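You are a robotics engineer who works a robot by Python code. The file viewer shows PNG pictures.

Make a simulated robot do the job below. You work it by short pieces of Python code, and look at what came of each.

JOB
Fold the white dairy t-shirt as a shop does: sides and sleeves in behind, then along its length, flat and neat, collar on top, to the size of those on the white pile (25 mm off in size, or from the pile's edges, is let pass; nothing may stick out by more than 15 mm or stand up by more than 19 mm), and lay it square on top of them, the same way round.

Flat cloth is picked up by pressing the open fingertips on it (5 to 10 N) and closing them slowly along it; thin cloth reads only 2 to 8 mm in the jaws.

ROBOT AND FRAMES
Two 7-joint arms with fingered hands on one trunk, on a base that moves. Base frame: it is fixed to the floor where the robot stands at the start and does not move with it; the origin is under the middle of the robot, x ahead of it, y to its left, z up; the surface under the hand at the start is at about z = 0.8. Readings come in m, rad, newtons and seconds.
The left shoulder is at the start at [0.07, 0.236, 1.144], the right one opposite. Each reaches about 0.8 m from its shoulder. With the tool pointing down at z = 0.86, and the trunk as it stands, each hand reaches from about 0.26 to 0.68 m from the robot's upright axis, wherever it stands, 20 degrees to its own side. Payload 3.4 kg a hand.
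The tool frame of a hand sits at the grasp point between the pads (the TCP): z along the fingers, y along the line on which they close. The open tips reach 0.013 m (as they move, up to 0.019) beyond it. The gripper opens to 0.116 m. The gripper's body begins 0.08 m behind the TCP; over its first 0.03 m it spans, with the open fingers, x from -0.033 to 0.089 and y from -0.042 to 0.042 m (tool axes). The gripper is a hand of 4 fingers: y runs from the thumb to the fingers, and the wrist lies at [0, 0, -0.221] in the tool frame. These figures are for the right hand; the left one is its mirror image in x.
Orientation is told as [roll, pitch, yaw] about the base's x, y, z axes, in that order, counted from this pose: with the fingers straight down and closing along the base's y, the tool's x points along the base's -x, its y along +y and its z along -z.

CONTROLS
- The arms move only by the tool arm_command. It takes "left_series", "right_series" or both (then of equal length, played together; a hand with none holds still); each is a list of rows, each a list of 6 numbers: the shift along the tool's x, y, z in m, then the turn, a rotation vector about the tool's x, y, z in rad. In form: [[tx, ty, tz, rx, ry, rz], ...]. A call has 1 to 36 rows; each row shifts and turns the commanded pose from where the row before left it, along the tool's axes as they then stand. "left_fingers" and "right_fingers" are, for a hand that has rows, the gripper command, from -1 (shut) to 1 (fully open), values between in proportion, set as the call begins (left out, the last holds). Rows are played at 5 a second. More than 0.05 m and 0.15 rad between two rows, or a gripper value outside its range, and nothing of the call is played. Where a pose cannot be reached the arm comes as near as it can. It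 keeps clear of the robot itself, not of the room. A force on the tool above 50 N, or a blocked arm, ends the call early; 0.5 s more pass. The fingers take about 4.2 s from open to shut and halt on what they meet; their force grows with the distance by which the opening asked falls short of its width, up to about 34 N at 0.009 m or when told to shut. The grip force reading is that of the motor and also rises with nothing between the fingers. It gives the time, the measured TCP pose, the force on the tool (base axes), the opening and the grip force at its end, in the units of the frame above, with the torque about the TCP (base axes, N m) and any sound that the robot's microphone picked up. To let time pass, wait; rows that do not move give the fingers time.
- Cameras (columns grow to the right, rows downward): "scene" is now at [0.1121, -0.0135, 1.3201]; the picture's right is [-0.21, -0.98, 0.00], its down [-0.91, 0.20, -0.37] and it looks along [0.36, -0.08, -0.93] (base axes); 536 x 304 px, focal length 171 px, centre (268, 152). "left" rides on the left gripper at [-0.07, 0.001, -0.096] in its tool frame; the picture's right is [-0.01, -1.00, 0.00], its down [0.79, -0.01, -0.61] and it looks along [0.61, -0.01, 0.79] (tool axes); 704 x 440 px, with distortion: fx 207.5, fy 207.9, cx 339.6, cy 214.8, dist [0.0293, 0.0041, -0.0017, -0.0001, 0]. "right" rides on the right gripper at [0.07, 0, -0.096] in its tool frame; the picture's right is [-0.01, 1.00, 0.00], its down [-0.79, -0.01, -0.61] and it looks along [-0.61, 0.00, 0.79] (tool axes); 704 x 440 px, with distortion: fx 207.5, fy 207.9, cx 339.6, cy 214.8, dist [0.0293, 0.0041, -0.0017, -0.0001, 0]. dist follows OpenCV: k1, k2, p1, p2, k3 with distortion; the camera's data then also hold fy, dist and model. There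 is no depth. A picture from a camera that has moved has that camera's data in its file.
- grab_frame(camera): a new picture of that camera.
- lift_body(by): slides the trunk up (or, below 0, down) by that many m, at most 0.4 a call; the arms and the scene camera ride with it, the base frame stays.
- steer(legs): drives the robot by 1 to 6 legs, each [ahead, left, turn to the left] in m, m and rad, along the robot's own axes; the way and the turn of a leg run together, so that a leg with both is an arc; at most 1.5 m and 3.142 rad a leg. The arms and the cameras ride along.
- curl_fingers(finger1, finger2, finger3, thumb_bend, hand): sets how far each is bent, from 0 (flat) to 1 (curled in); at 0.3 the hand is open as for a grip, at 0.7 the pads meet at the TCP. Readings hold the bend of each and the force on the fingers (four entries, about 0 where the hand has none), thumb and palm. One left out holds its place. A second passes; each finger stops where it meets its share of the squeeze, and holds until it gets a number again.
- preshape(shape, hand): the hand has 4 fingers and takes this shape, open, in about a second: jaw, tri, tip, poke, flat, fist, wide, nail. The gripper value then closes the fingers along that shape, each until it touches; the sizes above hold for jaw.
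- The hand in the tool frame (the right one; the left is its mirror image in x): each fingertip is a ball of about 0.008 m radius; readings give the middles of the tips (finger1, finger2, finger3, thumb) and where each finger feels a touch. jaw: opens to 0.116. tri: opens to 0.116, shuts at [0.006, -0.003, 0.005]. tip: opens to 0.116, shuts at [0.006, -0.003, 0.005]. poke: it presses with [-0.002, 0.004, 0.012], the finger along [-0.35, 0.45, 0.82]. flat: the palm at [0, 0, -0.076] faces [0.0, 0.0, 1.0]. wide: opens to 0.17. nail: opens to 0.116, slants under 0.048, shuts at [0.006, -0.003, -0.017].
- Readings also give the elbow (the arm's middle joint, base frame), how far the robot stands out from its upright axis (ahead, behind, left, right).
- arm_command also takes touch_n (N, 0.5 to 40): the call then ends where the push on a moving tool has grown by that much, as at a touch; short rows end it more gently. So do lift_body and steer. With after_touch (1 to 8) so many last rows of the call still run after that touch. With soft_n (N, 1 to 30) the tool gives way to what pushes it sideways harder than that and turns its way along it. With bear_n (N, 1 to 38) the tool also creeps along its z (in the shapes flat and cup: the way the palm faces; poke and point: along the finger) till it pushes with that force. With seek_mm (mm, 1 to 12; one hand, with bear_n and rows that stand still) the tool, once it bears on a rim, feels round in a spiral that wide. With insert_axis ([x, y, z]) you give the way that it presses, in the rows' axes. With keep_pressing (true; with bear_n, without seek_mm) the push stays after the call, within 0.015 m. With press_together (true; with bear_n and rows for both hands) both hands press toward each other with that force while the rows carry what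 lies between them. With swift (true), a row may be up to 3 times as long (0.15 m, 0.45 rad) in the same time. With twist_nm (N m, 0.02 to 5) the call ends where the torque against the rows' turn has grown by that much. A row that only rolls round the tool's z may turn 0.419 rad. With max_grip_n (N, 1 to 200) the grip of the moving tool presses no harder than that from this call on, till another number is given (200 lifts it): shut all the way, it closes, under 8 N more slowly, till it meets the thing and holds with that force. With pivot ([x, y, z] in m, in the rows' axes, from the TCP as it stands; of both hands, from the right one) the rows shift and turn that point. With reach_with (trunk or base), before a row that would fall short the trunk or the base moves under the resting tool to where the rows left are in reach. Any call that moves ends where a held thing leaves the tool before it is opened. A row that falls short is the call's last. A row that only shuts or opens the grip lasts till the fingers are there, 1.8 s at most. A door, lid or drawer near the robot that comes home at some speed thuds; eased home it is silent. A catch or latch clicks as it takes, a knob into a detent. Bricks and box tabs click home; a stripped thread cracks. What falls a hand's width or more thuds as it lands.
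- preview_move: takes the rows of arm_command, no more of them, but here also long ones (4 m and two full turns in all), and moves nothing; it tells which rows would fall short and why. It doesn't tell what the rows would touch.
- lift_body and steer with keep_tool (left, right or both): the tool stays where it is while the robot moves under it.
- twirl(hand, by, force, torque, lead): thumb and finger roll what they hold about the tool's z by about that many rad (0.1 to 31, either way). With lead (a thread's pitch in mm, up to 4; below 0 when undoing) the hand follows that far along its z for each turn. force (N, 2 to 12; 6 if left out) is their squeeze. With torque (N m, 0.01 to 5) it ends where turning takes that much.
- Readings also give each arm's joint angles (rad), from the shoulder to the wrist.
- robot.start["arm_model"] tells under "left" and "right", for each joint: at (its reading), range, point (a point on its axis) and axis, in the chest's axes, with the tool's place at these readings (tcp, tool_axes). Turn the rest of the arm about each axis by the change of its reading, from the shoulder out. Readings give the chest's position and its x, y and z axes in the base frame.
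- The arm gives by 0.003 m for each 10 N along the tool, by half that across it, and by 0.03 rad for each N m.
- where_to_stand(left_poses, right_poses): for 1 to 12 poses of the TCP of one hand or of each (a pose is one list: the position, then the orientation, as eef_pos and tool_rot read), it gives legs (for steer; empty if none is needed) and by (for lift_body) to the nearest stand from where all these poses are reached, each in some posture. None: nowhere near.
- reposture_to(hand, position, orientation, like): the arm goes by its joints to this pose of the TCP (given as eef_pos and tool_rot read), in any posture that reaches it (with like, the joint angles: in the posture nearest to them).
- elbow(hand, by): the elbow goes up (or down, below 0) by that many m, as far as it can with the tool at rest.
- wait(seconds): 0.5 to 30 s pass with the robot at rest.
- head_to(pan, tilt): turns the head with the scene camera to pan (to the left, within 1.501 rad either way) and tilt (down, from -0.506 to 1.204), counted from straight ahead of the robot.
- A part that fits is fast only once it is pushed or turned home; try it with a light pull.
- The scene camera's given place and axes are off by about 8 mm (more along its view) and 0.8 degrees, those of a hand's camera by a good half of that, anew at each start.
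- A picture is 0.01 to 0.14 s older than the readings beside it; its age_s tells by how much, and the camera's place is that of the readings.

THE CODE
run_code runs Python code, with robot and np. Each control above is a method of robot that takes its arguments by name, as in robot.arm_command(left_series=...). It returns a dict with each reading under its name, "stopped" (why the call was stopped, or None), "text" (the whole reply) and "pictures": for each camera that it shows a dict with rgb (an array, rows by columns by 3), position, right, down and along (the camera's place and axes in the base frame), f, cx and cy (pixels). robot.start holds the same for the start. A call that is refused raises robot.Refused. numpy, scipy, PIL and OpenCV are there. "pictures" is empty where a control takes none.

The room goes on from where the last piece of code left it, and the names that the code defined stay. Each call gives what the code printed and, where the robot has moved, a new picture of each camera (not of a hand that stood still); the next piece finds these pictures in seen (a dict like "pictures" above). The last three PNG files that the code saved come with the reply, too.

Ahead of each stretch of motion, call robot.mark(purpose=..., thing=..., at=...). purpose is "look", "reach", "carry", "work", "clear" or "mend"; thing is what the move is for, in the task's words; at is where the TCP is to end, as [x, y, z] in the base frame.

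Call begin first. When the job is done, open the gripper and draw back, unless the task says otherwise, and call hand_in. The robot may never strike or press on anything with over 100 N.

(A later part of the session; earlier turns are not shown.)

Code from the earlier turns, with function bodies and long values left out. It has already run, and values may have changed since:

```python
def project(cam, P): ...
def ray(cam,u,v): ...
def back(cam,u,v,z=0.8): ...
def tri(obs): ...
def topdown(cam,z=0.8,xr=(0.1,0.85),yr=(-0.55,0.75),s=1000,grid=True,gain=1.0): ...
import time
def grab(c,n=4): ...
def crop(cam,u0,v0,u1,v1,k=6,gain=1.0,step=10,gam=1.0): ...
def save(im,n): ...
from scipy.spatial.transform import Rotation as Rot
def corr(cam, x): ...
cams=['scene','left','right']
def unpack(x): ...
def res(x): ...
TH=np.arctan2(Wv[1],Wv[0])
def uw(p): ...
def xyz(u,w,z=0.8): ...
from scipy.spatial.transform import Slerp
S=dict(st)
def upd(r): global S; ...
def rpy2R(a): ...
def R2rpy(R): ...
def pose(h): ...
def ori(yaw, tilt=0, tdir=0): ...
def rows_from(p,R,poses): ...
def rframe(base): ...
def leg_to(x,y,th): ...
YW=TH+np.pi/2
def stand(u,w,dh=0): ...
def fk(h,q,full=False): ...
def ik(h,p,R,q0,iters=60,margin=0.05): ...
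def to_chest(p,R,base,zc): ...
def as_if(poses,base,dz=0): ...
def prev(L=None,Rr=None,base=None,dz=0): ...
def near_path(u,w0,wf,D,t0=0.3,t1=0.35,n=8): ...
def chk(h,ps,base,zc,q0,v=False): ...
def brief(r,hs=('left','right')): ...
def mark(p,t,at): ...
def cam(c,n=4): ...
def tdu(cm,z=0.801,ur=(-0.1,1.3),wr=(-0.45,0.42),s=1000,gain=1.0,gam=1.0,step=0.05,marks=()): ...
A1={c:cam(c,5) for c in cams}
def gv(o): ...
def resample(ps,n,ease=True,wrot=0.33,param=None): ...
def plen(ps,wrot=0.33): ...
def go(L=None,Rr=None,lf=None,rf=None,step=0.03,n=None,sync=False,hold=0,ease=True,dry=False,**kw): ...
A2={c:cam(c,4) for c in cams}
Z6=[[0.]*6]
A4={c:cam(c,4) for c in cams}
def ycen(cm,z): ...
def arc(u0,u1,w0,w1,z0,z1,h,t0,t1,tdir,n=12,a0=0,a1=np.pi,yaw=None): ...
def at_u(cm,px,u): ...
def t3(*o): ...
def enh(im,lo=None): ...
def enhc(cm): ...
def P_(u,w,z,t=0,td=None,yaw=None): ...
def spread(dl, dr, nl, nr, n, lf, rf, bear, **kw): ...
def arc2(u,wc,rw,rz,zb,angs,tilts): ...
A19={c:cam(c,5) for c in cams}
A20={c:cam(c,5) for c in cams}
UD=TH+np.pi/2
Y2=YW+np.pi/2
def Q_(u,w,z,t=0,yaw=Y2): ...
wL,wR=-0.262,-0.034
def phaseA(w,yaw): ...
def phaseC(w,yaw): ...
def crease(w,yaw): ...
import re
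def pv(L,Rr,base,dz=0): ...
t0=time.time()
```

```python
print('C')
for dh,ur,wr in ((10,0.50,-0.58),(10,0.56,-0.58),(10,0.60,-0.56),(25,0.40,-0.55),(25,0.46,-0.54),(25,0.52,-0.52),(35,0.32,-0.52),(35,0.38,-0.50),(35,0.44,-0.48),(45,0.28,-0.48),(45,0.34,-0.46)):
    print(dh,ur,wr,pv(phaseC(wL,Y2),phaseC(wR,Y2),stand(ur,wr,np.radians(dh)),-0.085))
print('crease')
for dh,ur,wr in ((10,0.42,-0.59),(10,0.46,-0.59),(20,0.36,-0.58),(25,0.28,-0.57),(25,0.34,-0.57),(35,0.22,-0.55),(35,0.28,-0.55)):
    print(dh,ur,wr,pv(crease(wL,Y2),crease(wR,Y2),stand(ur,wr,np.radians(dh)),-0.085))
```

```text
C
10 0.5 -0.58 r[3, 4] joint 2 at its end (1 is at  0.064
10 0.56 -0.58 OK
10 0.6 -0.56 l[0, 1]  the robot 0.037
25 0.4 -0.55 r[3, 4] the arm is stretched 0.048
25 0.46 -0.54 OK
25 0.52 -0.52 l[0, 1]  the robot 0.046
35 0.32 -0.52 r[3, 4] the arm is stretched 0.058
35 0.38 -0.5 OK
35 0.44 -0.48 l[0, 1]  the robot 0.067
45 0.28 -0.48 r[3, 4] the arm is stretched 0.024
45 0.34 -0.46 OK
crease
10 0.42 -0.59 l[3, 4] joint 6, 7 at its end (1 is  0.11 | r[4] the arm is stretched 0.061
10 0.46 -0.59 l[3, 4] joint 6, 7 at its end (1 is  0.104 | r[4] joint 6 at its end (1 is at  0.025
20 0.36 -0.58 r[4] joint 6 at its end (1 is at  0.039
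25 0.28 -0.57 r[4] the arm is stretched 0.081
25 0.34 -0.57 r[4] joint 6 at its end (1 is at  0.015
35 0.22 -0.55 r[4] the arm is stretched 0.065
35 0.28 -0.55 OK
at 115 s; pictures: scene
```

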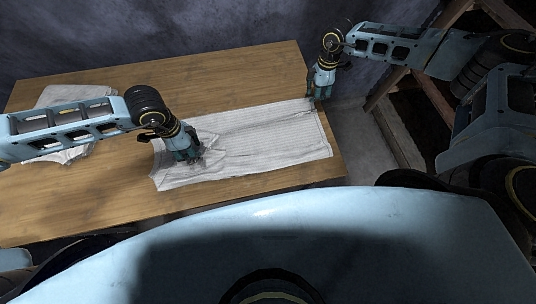

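```python
ims=[]
for cm in (A1['right'],A2['left'],A4['right']):
    for z in (0.12,):
        ims.append(tdu(cm,z=z,ur=(-0.1,0.65),wr=(-1.0,-0.25),s=600,gam=0.5,step=0.1,marks=[(0.269,-0.68),(-0.003,-0.328)]))
ims2=[tdu(cm,z=0.25,ur=(-0.1,0.65),wr=(-1.0,-0.25),s=600,gam=0.5,step=0.1,marks=[(0.269,-0.68),(-0.003,-0.328)]) for cm in (A1['right'],A2['left'],A4['right'])]
save(np.vstack([np.hstack(ims),np.hstack(ims2)]),'a.png')
save(crop(A1['scene'],270,135,340,195,10,gam=0.6),'b.png')
for ur,wr in ((0.12,-0.617),(0.11,-0.622),(0.13,-0.622)):
    print(ur,wr,pv(phaseA(wL,Y2),phaseA(wR,Y2),stand(ur,wr,np.radians(10)),-0.085))
```

```text
0.12 -0.617 OK
0.11 -0.622 r[5] the arm is stretched 0.019
0.13 -0.622 OK
at 115 s; pictures: scene, a.png, b.png
```

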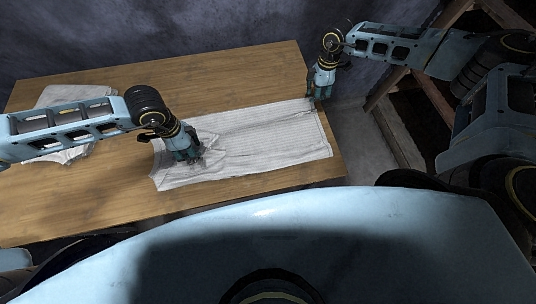

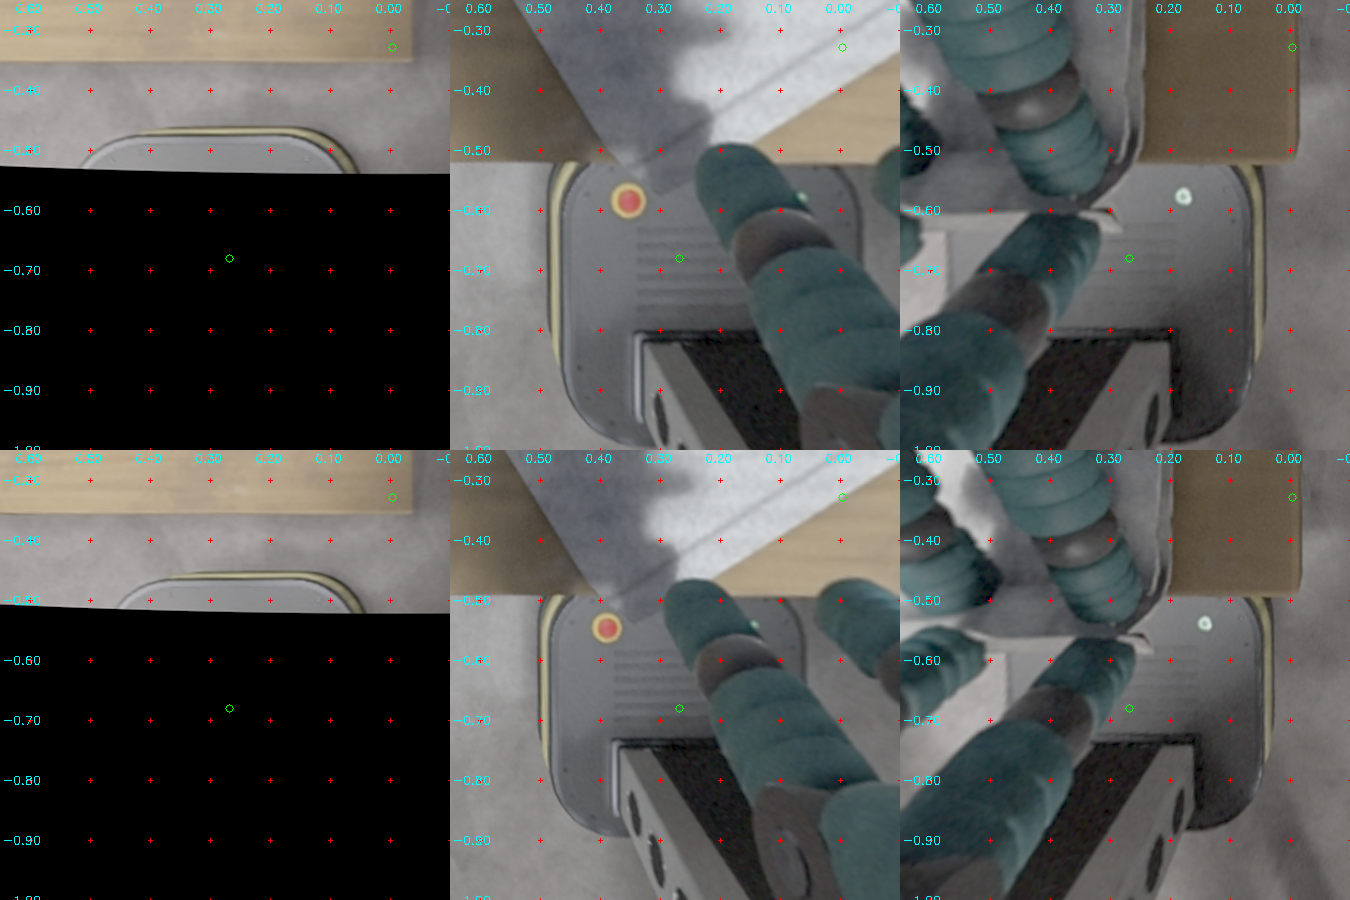

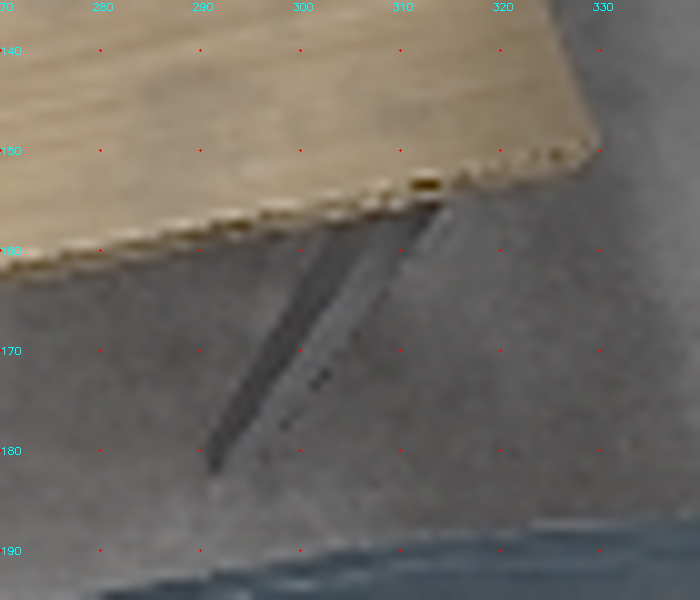

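```python
SA=stand(0.128,-0.62,np.radians(10))
okA=pv(phaseA(wL,Y2),phaseA(wR,Y2),SA,0); okC=[pv(phaseC(wL,Y2),phaseC(wR,Y2),stand(ur,wr,np.radians(dh)),0) for dh,ur,wr in ((25,0.46,-0.54),(25,0.48,-0.535))]
print(okA,okC)
mark('reach','hem of the white dairy t-shirt',xyz(0.026,wR,0.89))
if okA!='OK' or 'OK' not in okC:
    r=robot.lift_body(by=-0.085,keep_tool='both'); brief(r)
r=robot.steer(legs=[leg_to(*SA)]); brief(r)
Lp=[Q_(0.026,wL,0.885)];Rp=[Q_(0.026,wR,0.885)]
if 'every row' in go(Lp,Rp,step=0.035,dry=True)['text']: r=go(Lp,Rp,lf=gv(0.03),rf=gv(0.03),step=0.035)
print(S['left_joint angles'],S['right_joint angles'])
A21={c:cam(c,4) for c in cams}
save(np.hstack([tdu(A21['left'],z=0.804,ur=(-0.05,0.13),wr=(-0.34,-0.14),s=3500,step=0.02,gam=0.7),tdu(A21['right'],z=0.804,ur=(-0.05,0.13),wr=(-0.16,0.04),s=3500,step=0.02,gam=0.7)]),'a.png')
save(tdu(A21['scene'],z=0.805,ur=(-0.1,0.85),wr=(-0.42,0.15),s=1300,gam=1.3),'b.png')
```

```text
OK ['r[3] the arm is stretched 0.004', 'OK']
t 117.3 stopped None base [-0.073, -0.4041, 0.293] [ 0.1281 -0.6209] chest z 1.2298
left uw [ 0.378  -0.2854] z 0.9024 rot [0.002, -0.003, 1.855] F [0.6, -0.5, 0.3] open 0.0178 grip 0.1 ff [0.1, 0.0, 0.1, 0.0, 0.0, 0.0]
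right uw [-0.056 -0.081] z 0.901 rot [0.005, 0.002, 1.86] F [-0.8, 0.2, 0.3] open 0.0191 grip 0.0 ff [0.0, 0.1, 0.0, 0.1, 0.1, 0.0]
14 every row is in reach
t 121.4 stopped None base [-0.073, -0.4041, 0.293] [ 0.1281 -0.6209] chest z 1.2295
left uw [ 0.0258 -0.2616] z 0.8843 rot [-0.002, 0.002, -3.025] F [0.2, -0.6, 0.3] open 0.0273 grip 0.1 ff [0.1, 0.0, 0.0, 0.1, 0.1, 0.1]
right uw [ 0.0244 -0.0339] z 0.8848 rot [0.0, 0.0, -3.021] F [-0.5, -0.5, 0.4] open 0.029 grip 0.0 ff [0.1, 0.0, 0.0, 0.0, 0.0, 0.0]
["left joints allow a turn about the tool's z of: [5.934, 0.0]", "right joints allow a turn about the tool's z of: [3.665, -2.269]"]
[1.278, -0.269, -1.703, 1.299, -1.836, 1.449, 2.998] [1.419, 0.59, -1.721, 1.246, -1.621, 1.307, -0.724]
at 121 s; pictures: scene, right, left, a.png, b.png
```

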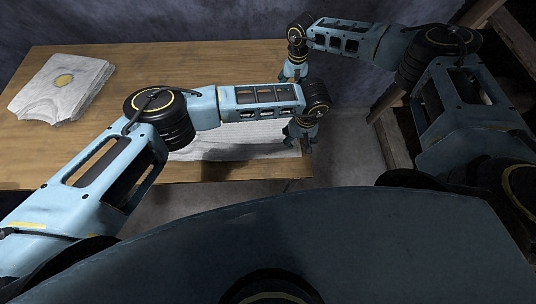

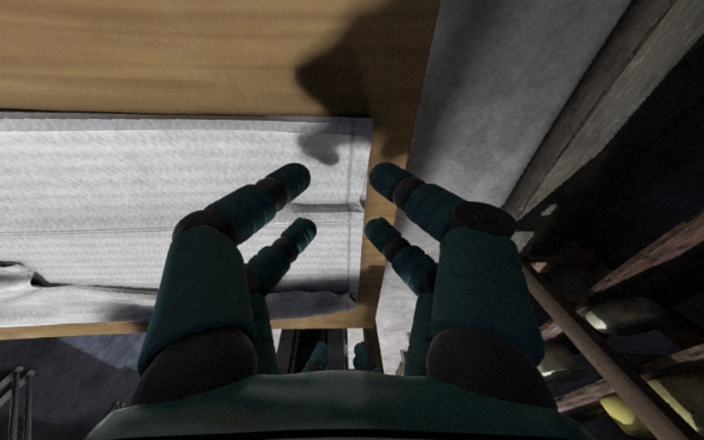

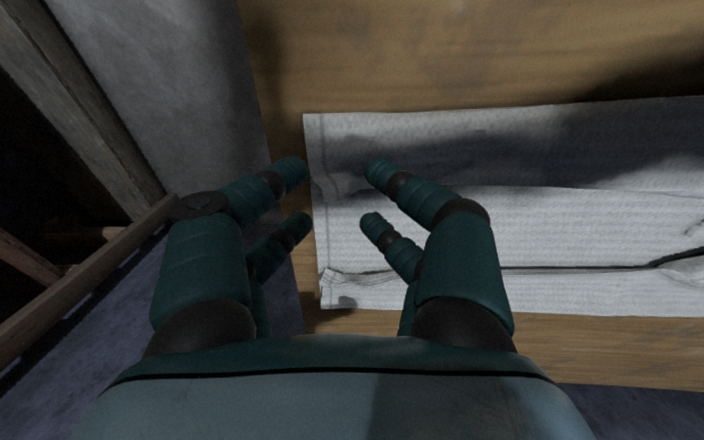

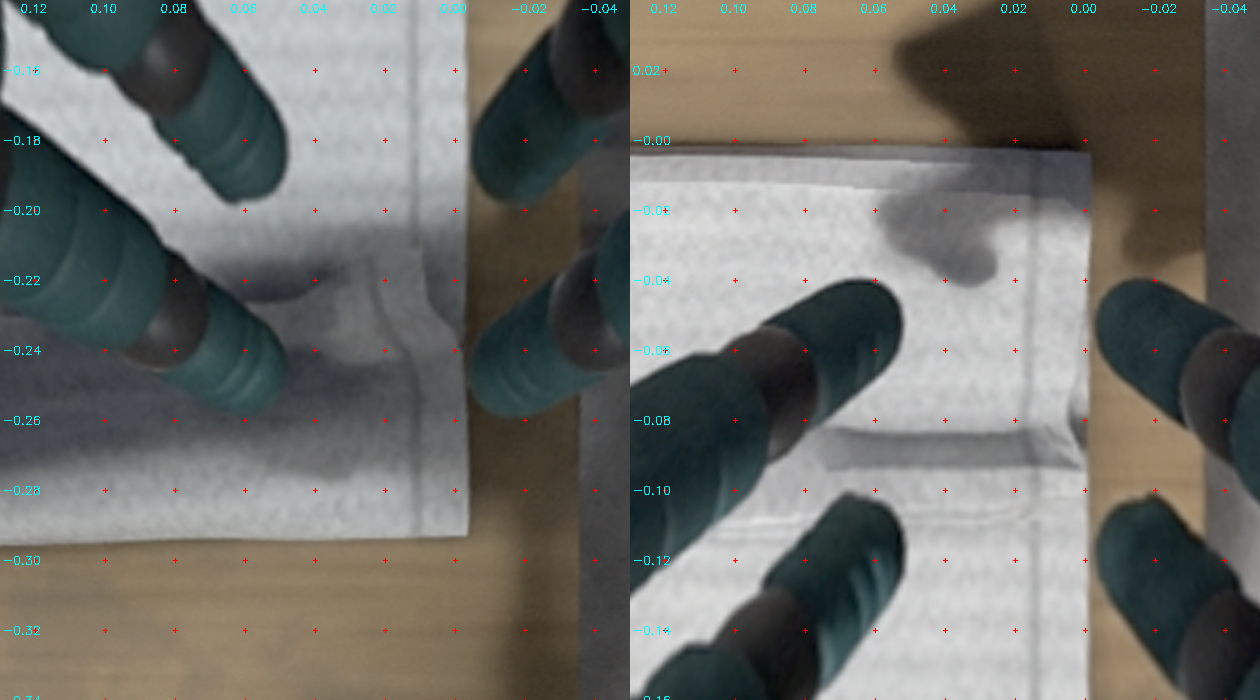

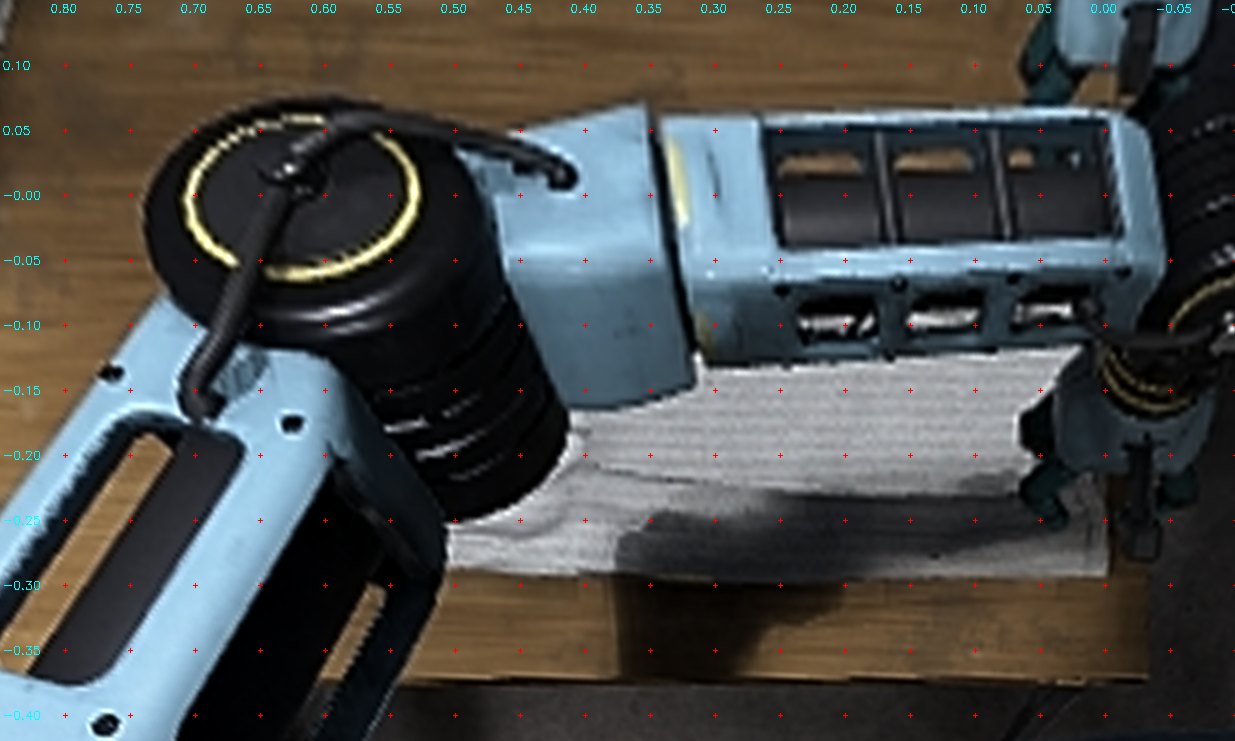

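```python
wL,wR=-0.264,-0.033
mark('reach','hem of the white dairy t-shirt',xyz(0.0245,wR,0.818))
Lp=[Q_(0.0215,wL,0.86),Q_(0.0215,wL,0.8205)];Rp=[Q_(0.0245,wR,0.86),Q_(0.0245,wR,0.821)]
go(Lp,Rp,n=6,sync=True,dry=True)
r=go(Lp,Rp,n=6,sync=True)
r=robot.arm_command(left_series=Z6*6,right_series=Z6*6,bear_n=8,keep_pressing=True); brief(r)
B4={c:cam(c,2) for c in ('left','right')}
mark('work','pinch the hem of the white dairy t-shirt',xyz(0.038,wR,0.818))
r=spread(-0.012,-0.013,6,6,8,-1,-1,8)
print(S['left_fingertips'],S['right_fingertips'])
B5={c:cam(c,3) for c in ('left','right')}
save(np.vstack([np.hstack([crop(B['left'],260,110,420,290,4,step=20,gam=0.6),crop(B['right'],260,110,420,290,4,step=20,gam=0.6)]) for B in (B4,B5)]),'a.png')
```

```text
6 every row is in reach
t 123.0 stopped None base [-0.073, -0.4041, 0.293] [ 0.1281 -0.6209] chest z 1.2295
left uw [ 0.0213 -0.2639] z 0.8209 rot [-0.003, 0.0, -3.016] F [0.6, -0.5, 0.8] open 0.0273 grip 0.0 ff [0.1, 0.0, 0.0, 0.0, 0.0, 0.0]
right uw [ 0.0254 -0.0327] z 0.8214 rot [0.002, -0.002, -3.021] F [-0.4, 0.1, 0.9] open 0.029 grip 0.1 ff [0.0, 0.1, 0.0, 0.0, 0.0, 0.0]
["left joints allow a turn about the tool's z of: [5.934, 0.0]", "right joints allow a turn about the tool's z of: [3.665, -2.094]"]
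t 124.9 stopped None base [-0.073, -0.4041, 0.293] [ 0.1281 -0.6209] chest z 1.2296
left uw [ 0.0214 -0.2644] z 0.8158 rot [-0.005, 0.003, -3.018] F [1.1, -0.6, 5.1] open 0.0309 grip 0.0 ff [0.0, 0.1, 0.0, 0.1, 0.0, 0.1]
right uw [ 0.0252 -0.0327] z 0.8175 rot [0.002, 0.002, -3.023] F [-1.9, -0.4, 6.9] open 0.0307 grip 0.2 ff [0.0, 0.0, 0.0, 0.1, 0.0, 0.1]
t 126.8 stopped None base [-0.073, -0.4041, 0.293] [ 0.1281 -0.6209] chest z 1.2295
left uw [ 0.0329 -0.2644] z 0.8162 rot [-0.002, 0.002, -3.016] F [0.3, -1.6, 7.6] open 0.0 grip 33.9 ff [0.0, 0.0, 0.0, 0.0, 0.1, 0.1]
right uw [ 0.0377 -0.0331] z 0.8185 rot [0.003, 0.002, -3.021] F [0.5, -1.4, 7.3] open 0.0 grip 33.6 ff [0.1, 0.0, 0.1, 0.0, 0.0, 0.0]
[[-0.0191, 0.0086, 0.0058], [0.0193, 0.0072, 0.0057], [0.0193, -0.0122, 0.0038], [-0.018, -0.0074, 0.0048]] [[0.0196, 0.0109, 0.0044], [-0.0188, 0.01, 0.0064], [-0.0186, -0.008, 0.0047], [0.0177, -0.006, 0.0031]]
at 127 s; pictures: scene, right, left, a.png
```

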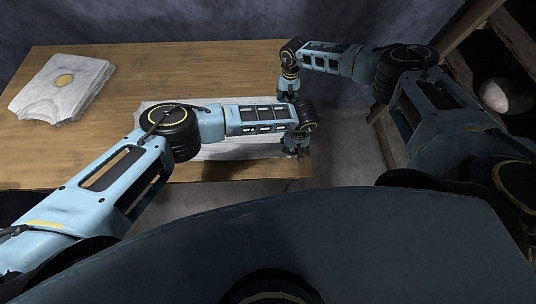

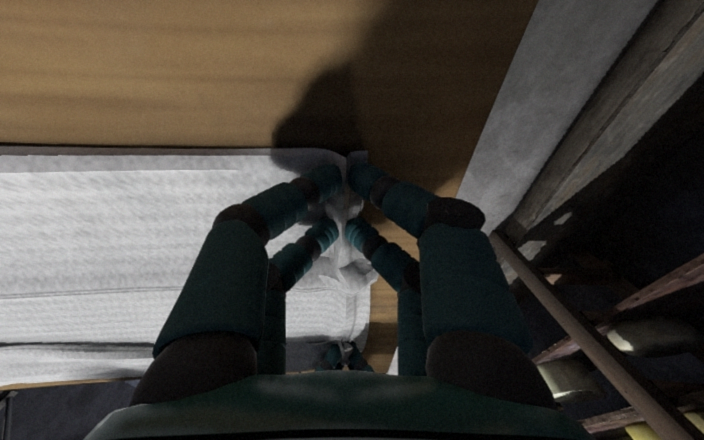

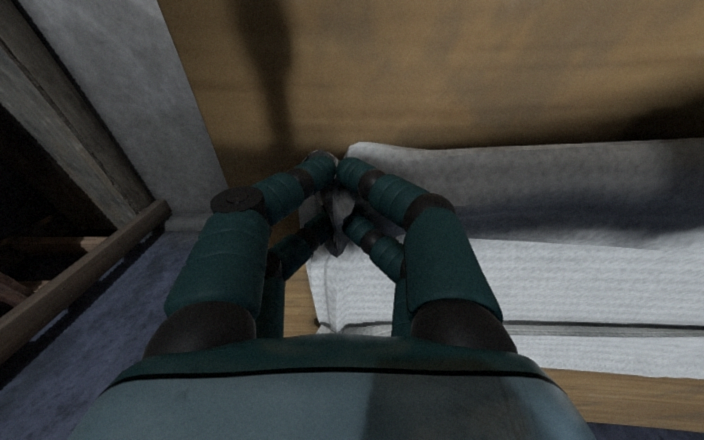

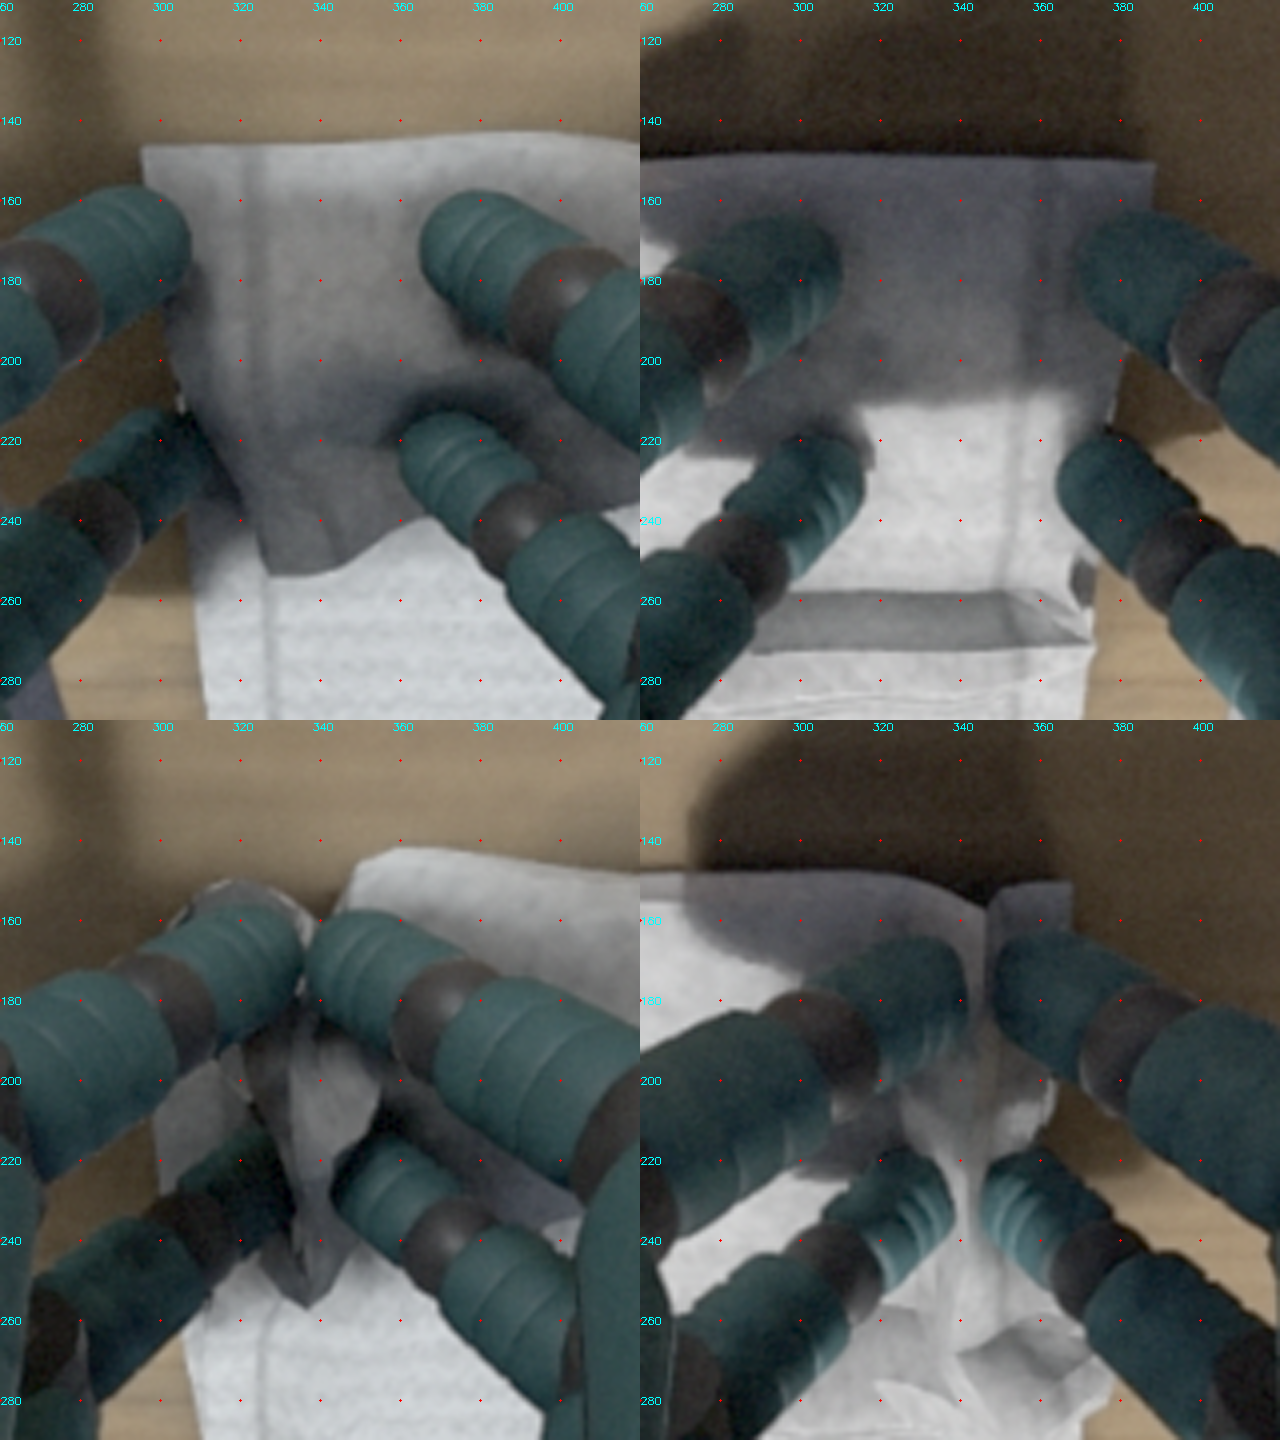

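```python
mark('work','fold the white dairy t-shirt along its length, hem to shoulders',xyz(0.62,wR,0.835))
Lp=[Q_(0.036,wL,0.845),Q_(0.075,wL,0.92)];Rp=[Q_(0.041,wR,0.846),Q_(0.079,wR,0.921)]
go(Lp,Rp,n=6,sync=True,dry=True)
r=go(Lp,Rp,n=6,sync=True)
A22={c:cam(c,3) for c in cams}
save(np.hstack([crop(A22['left'],240,80,460,340,3,step=20,gam=0.6),crop(A22['right'],220,110,440,370,3,step=20,gam=0.6)]),'a.png')
```

```text
6 every row is in reach
t 128.5 stopped None base [-0.073, -0.4041, 0.293] [ 0.1281 -0.6209] chest z 1.2302
left uw [ 0.0762 -0.2631] z 0.9184 rot [0.002, 0.0, -3.018] F [0.8, -1.0, -0.1] open 0.0 grip 34.1 ff [0.0, 0.0, 0.1, 0.0, 0.1, 0.1]
right uw [ 0.0794 -0.0326] z 0.9184 rot [-0.007, -0.002, -3.019] F [-0.9, 0.0, -0.3] open 0.0 grip 34.4 ff [0.0, 0.1, 0.0, 0.0, 0.0, 0.0]
["left joints allow a turn about the tool's z of: [5.934, 0.0]", "right joints allow a turn about the tool's z of: [3.665, -2.269]"]
at 129 s; pictures: scene, right, left, a.png
```

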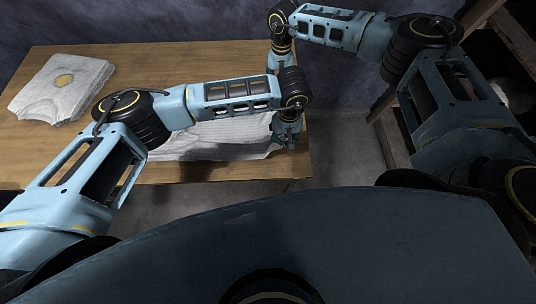

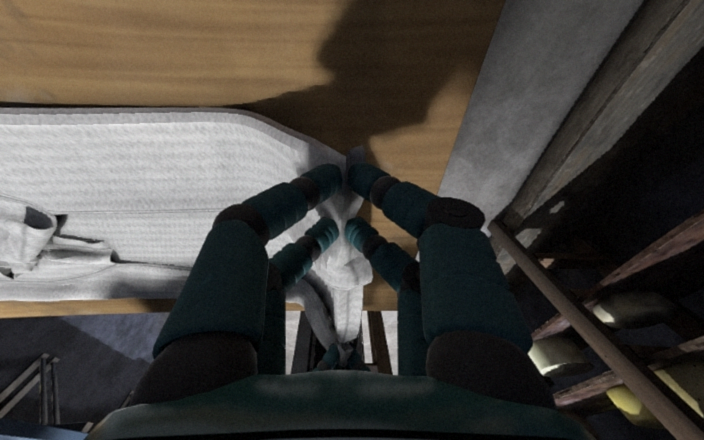

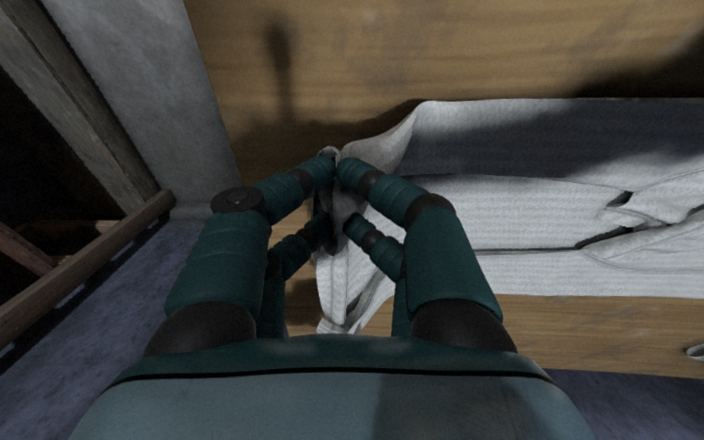

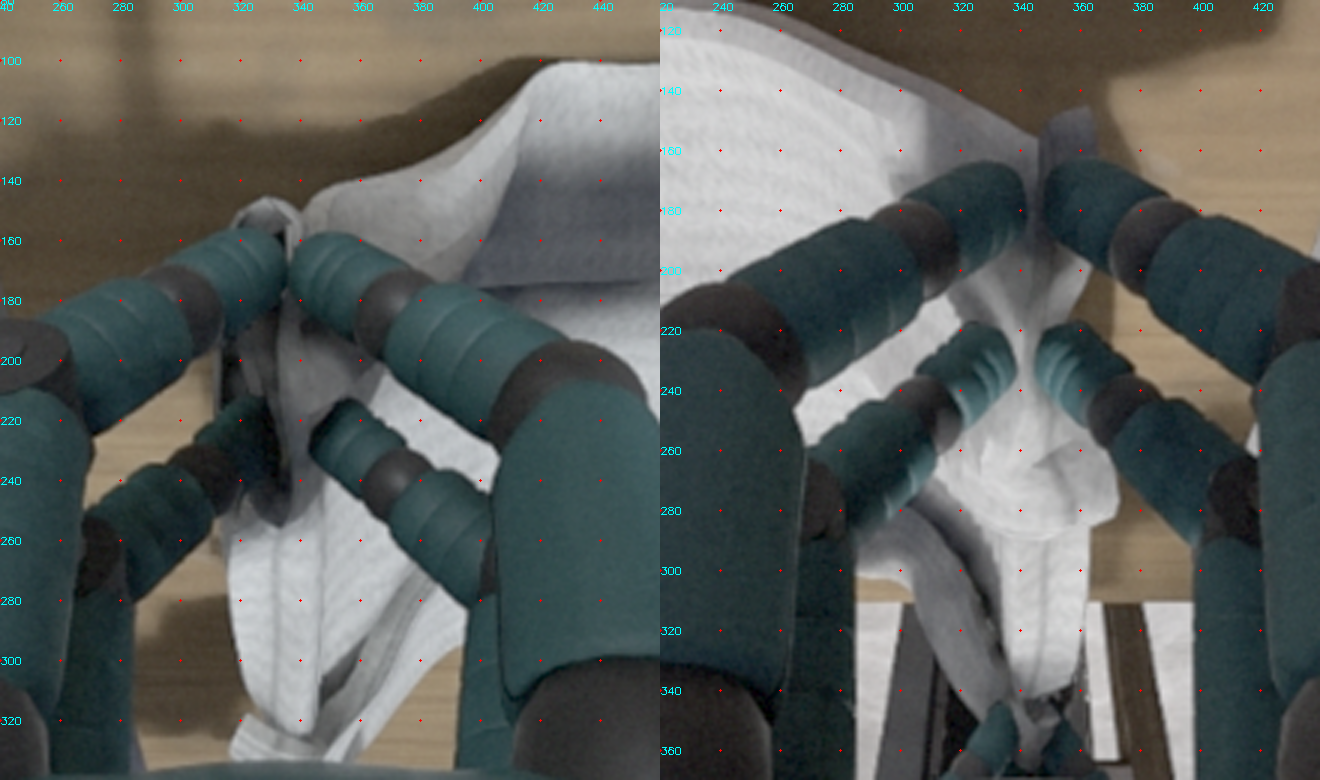

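```python
Lp=[Q_(0.138,wL,1.0),Q_(0.206,wL,1.065)];Rp=[Q_(0.142,wR,1.0),Q_(0.21,wR,1.065)]
if 'every row' in go(Lp,Rp,step=0.028,sync=True,dry=True)['text']:
    r=go(Lp,Rp,step=0.028,sync=True)
    b=S['robot x, y, heading']; ub=uw(b)
    r=robot.steer(legs=[leg_to(*xyz(ub[0]+0.20,ub[1])[:2],b[2])]); brief(r)
    B6={c:cam(c,2) for c in cams}
    r=robot.steer(legs=[leg_to(*stand(0.47,-0.54,np.radians(25)))],keep_tool='both'); brief(r)
    A23={c:cam(c,4) for c in cams}
    save(tdu(A23['scene'],z=0.803,ur=(0.1,1.3),wr=(-0.42,0.35),s=1100,gam=1.2),'b.png')
    save(np.hstack([tdu(A23[c],z=0.803,ur=(0.3,0.8),wr=(-0.36,0.06),s=1400,gam=0.9) for c in ('left','right')]),'a.png')
```

```text
8 every row is in reach
t 132.4 stopped None base [-0.073, -0.4041, 0.293] [ 0.1281 -0.6209] chest z 1.2295
left uw [ 0.2055 -0.2634] z 1.0648 rot [0.002, 0.0, -3.018] F [0.4, -0.7, 0.1] open 0.0 grip 34.0 ff [0.0, 0.0, 0.1, 0.1, 0.0, 0.0]
right uw [ 0.2113 -0.0331] z 1.0647 rot [0.002, 0.002, -3.019] F [-0.6, 0.2, 0.0] open 0.0 grip 34.1 ff [0.0, 0.0, 0.1, 0.0, 0.1, 0.0]
["left joints allow a turn about the tool's z of: [5.934, 0.0]", "right joints allow a turn about the tool's z of: [3.665, -2.269]"]
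t 134.6 stopped None base [-0.0973, -0.2035, 0.29] [ 0.3301 -0.6207] chest z 1.2295
left uw [ 0.4083 -0.2626] z 1.0643 rot [0.004, 0.0, -3.019] F [0.3, -0.7, 0.2] open 0.0 grip 34.0 ff [0.0, 0.0, 0.1, 0.0, 0.0, 0.0]
right uw [ 0.4129 -0.0319] z 1.0642 rot [0.003, 0.002, -3.021] F [-0.6, -0.4, 0.0] open 0.0 grip 33.5 ff [0.1, 0.0, 0.1, 0.1, 0.1, 0.1]
t 139.1 stopped None base [-0.0391, -0.0665, 0.532] [ 0.4591 -0.5464] chest z 1.229
left uw [ 0.4072 -0.2623] z 1.0648 rot [0.002, 0.0, -3.018] F [0.9, -0.2, -0.2] open 0.0 grip 33.5 ff [0.0, 0.1, 0.0, 0.1, 0.0, 0.0]
right uw [ 0.412  -0.0326] z 1.0642 rot [0.0, 0.0, -3.021] F [-0.7, 0.1, 0.1] open 0.0 grip 33.7 ff [0.0, 0.0, 0.0, 0.0, 0.0, 0.0]
at 139 s; pictures: scene, right, left, b.png, a.png
```

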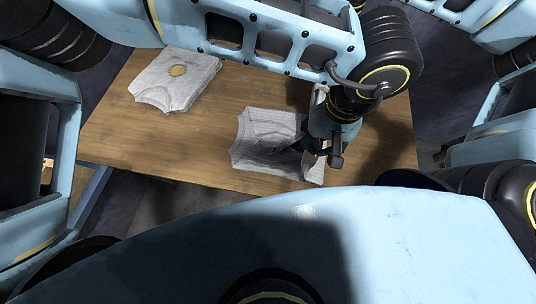

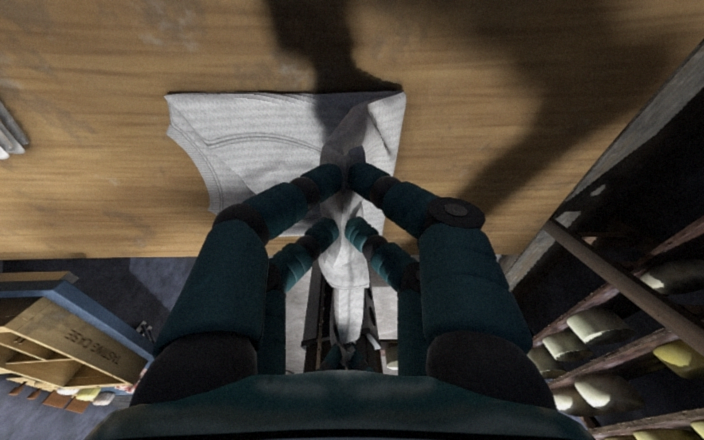

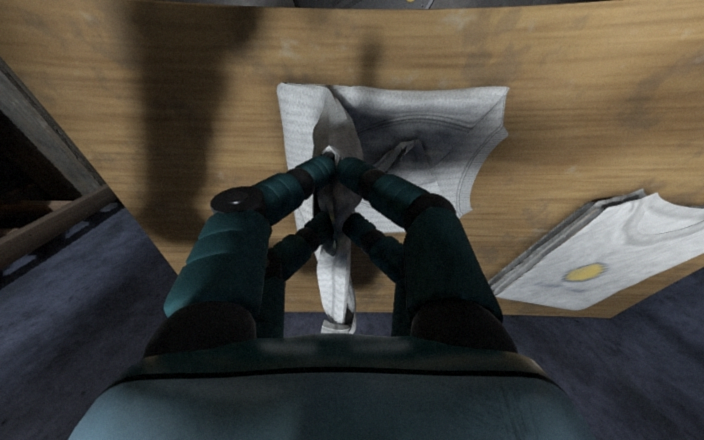

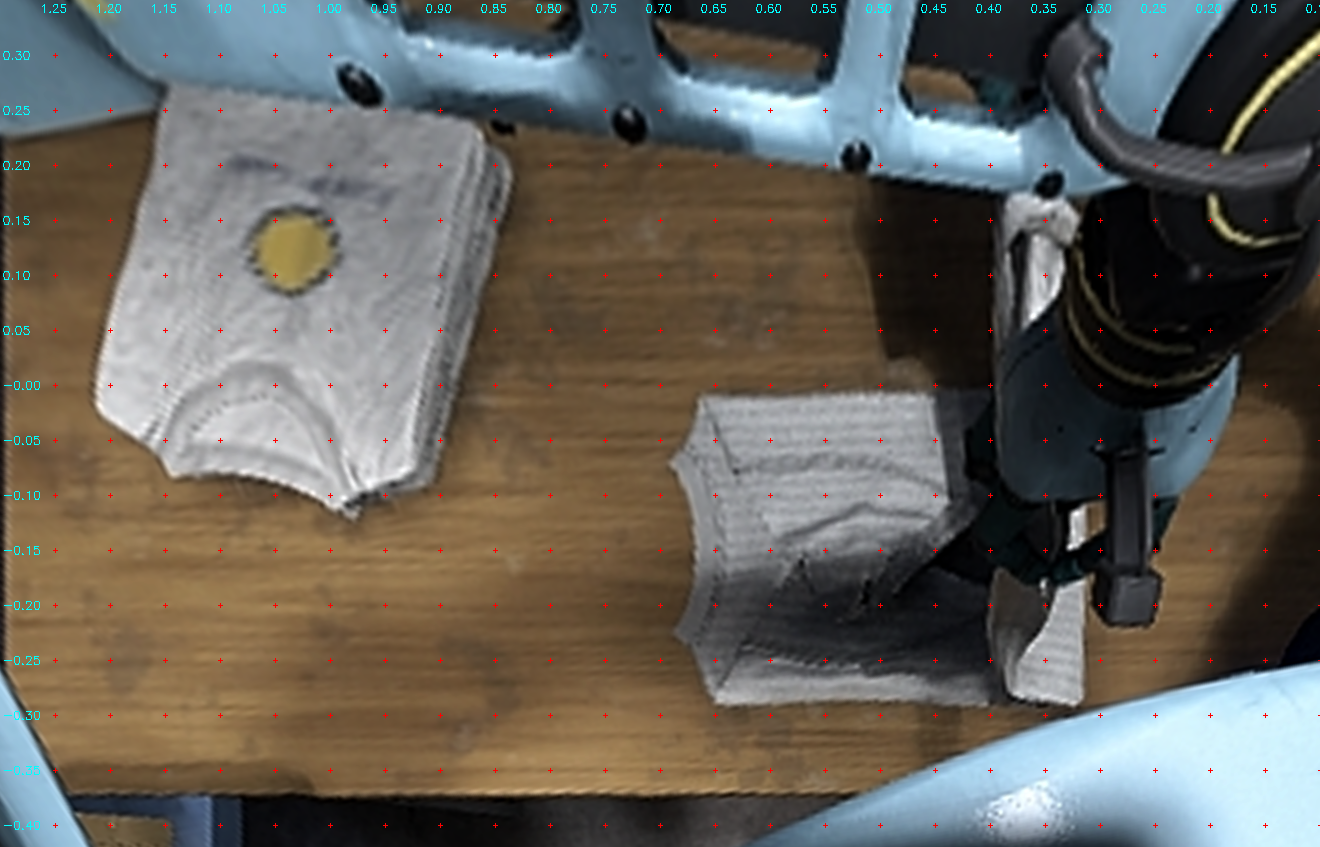

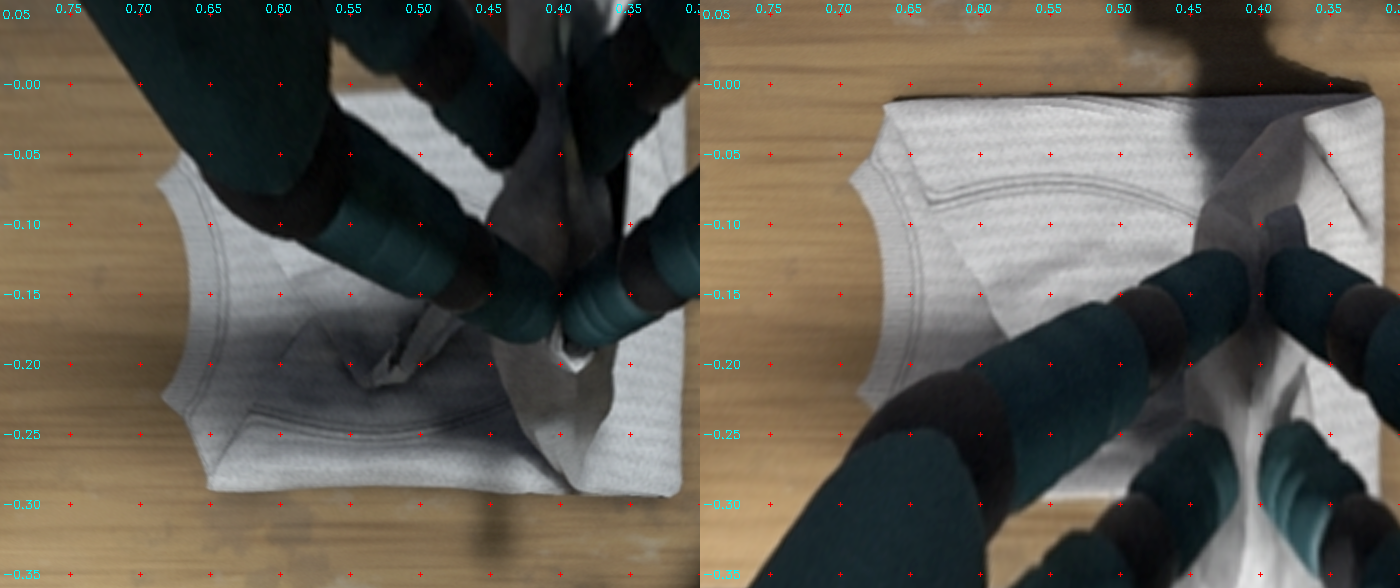

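```python
def desc(w,du,tilt):
    pts=[(0.446,1.060,0.1),(0.487,1.015,0.25),(0.529,0.965,0.45),(0.568,0.915,0.65),(0.598,0.867,0.85),(0.612,0.838,1.0)]
    return [Q_(u+du,w,z,tilt*f) for u,z,f in pts]
for tilt in (0.45,0.35,0.25,0.15):
    Lp=desc(wL,-0.003,0.45);Rp=desc(wR,0.003,tilt)
    if 'every row' in go(Lp,Rp,step=0.022,sync=True,dry=True)['text']:
        print(tilt); r=go(Lp,Rp,step=0.022,sync=True); break
A24={c:cam(c,4) for c in cams}
save(tdu(A24['scene'],z=0.808,ur=(0.2,0.85),wr=(-0.42,0.1),s=1600,gam=1.2),'b.png')
save(np.hstack([tdu(A24[c],z=0.806,ur=(0.3,0.75),wr=(-0.36,0.06),s=1500,gam=0.8) for c in ('left','right')]),'a.png')
```

```text
15 right hand would fall short: row 14, 15 (row 14: the arm is stretched; short by 0.008 m and 0.017 rad; no clear posture reaches the last pose from here; it does with the base 0.071 m ahead and 0.071 to the left; it does with the tool turned by [0.524, 0.07, 0.0] rad about the base axes; with reach_with the robot looks for a place from which the rows are in reach)
15 every row is in reach
0.35
t 143.1 stopped None base [-0.0391, -0.0666, 0.532] [ 0.459  -0.5464] chest z 1.2286
left uw [ 0.6102 -0.2637] z 0.838 rot [0.447, 0.0, -3.019] F [1.4, 0.6, 0.4] open 0.0 grip 33.9 ff [0.0, 0.1, 0.0, 0.1, 0.0, 0.0]
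right uw [ 0.616  -0.0344] z 0.8382 rot [0.349, -0.003, -3.021] F [-0.1, -0.1, 0.1] open 0.0 grip 34.5 ff [0.0, 0.0, 0.0, 0.0, 0.0, 0.1]
["left joints allow a turn about the tool's z of: [5.411, -0.873]", "right joints allow a turn about the tool's z of: [0.0, 0.0]"]
at 143 s; pictures: scene, right, left, b.png, a.png
```

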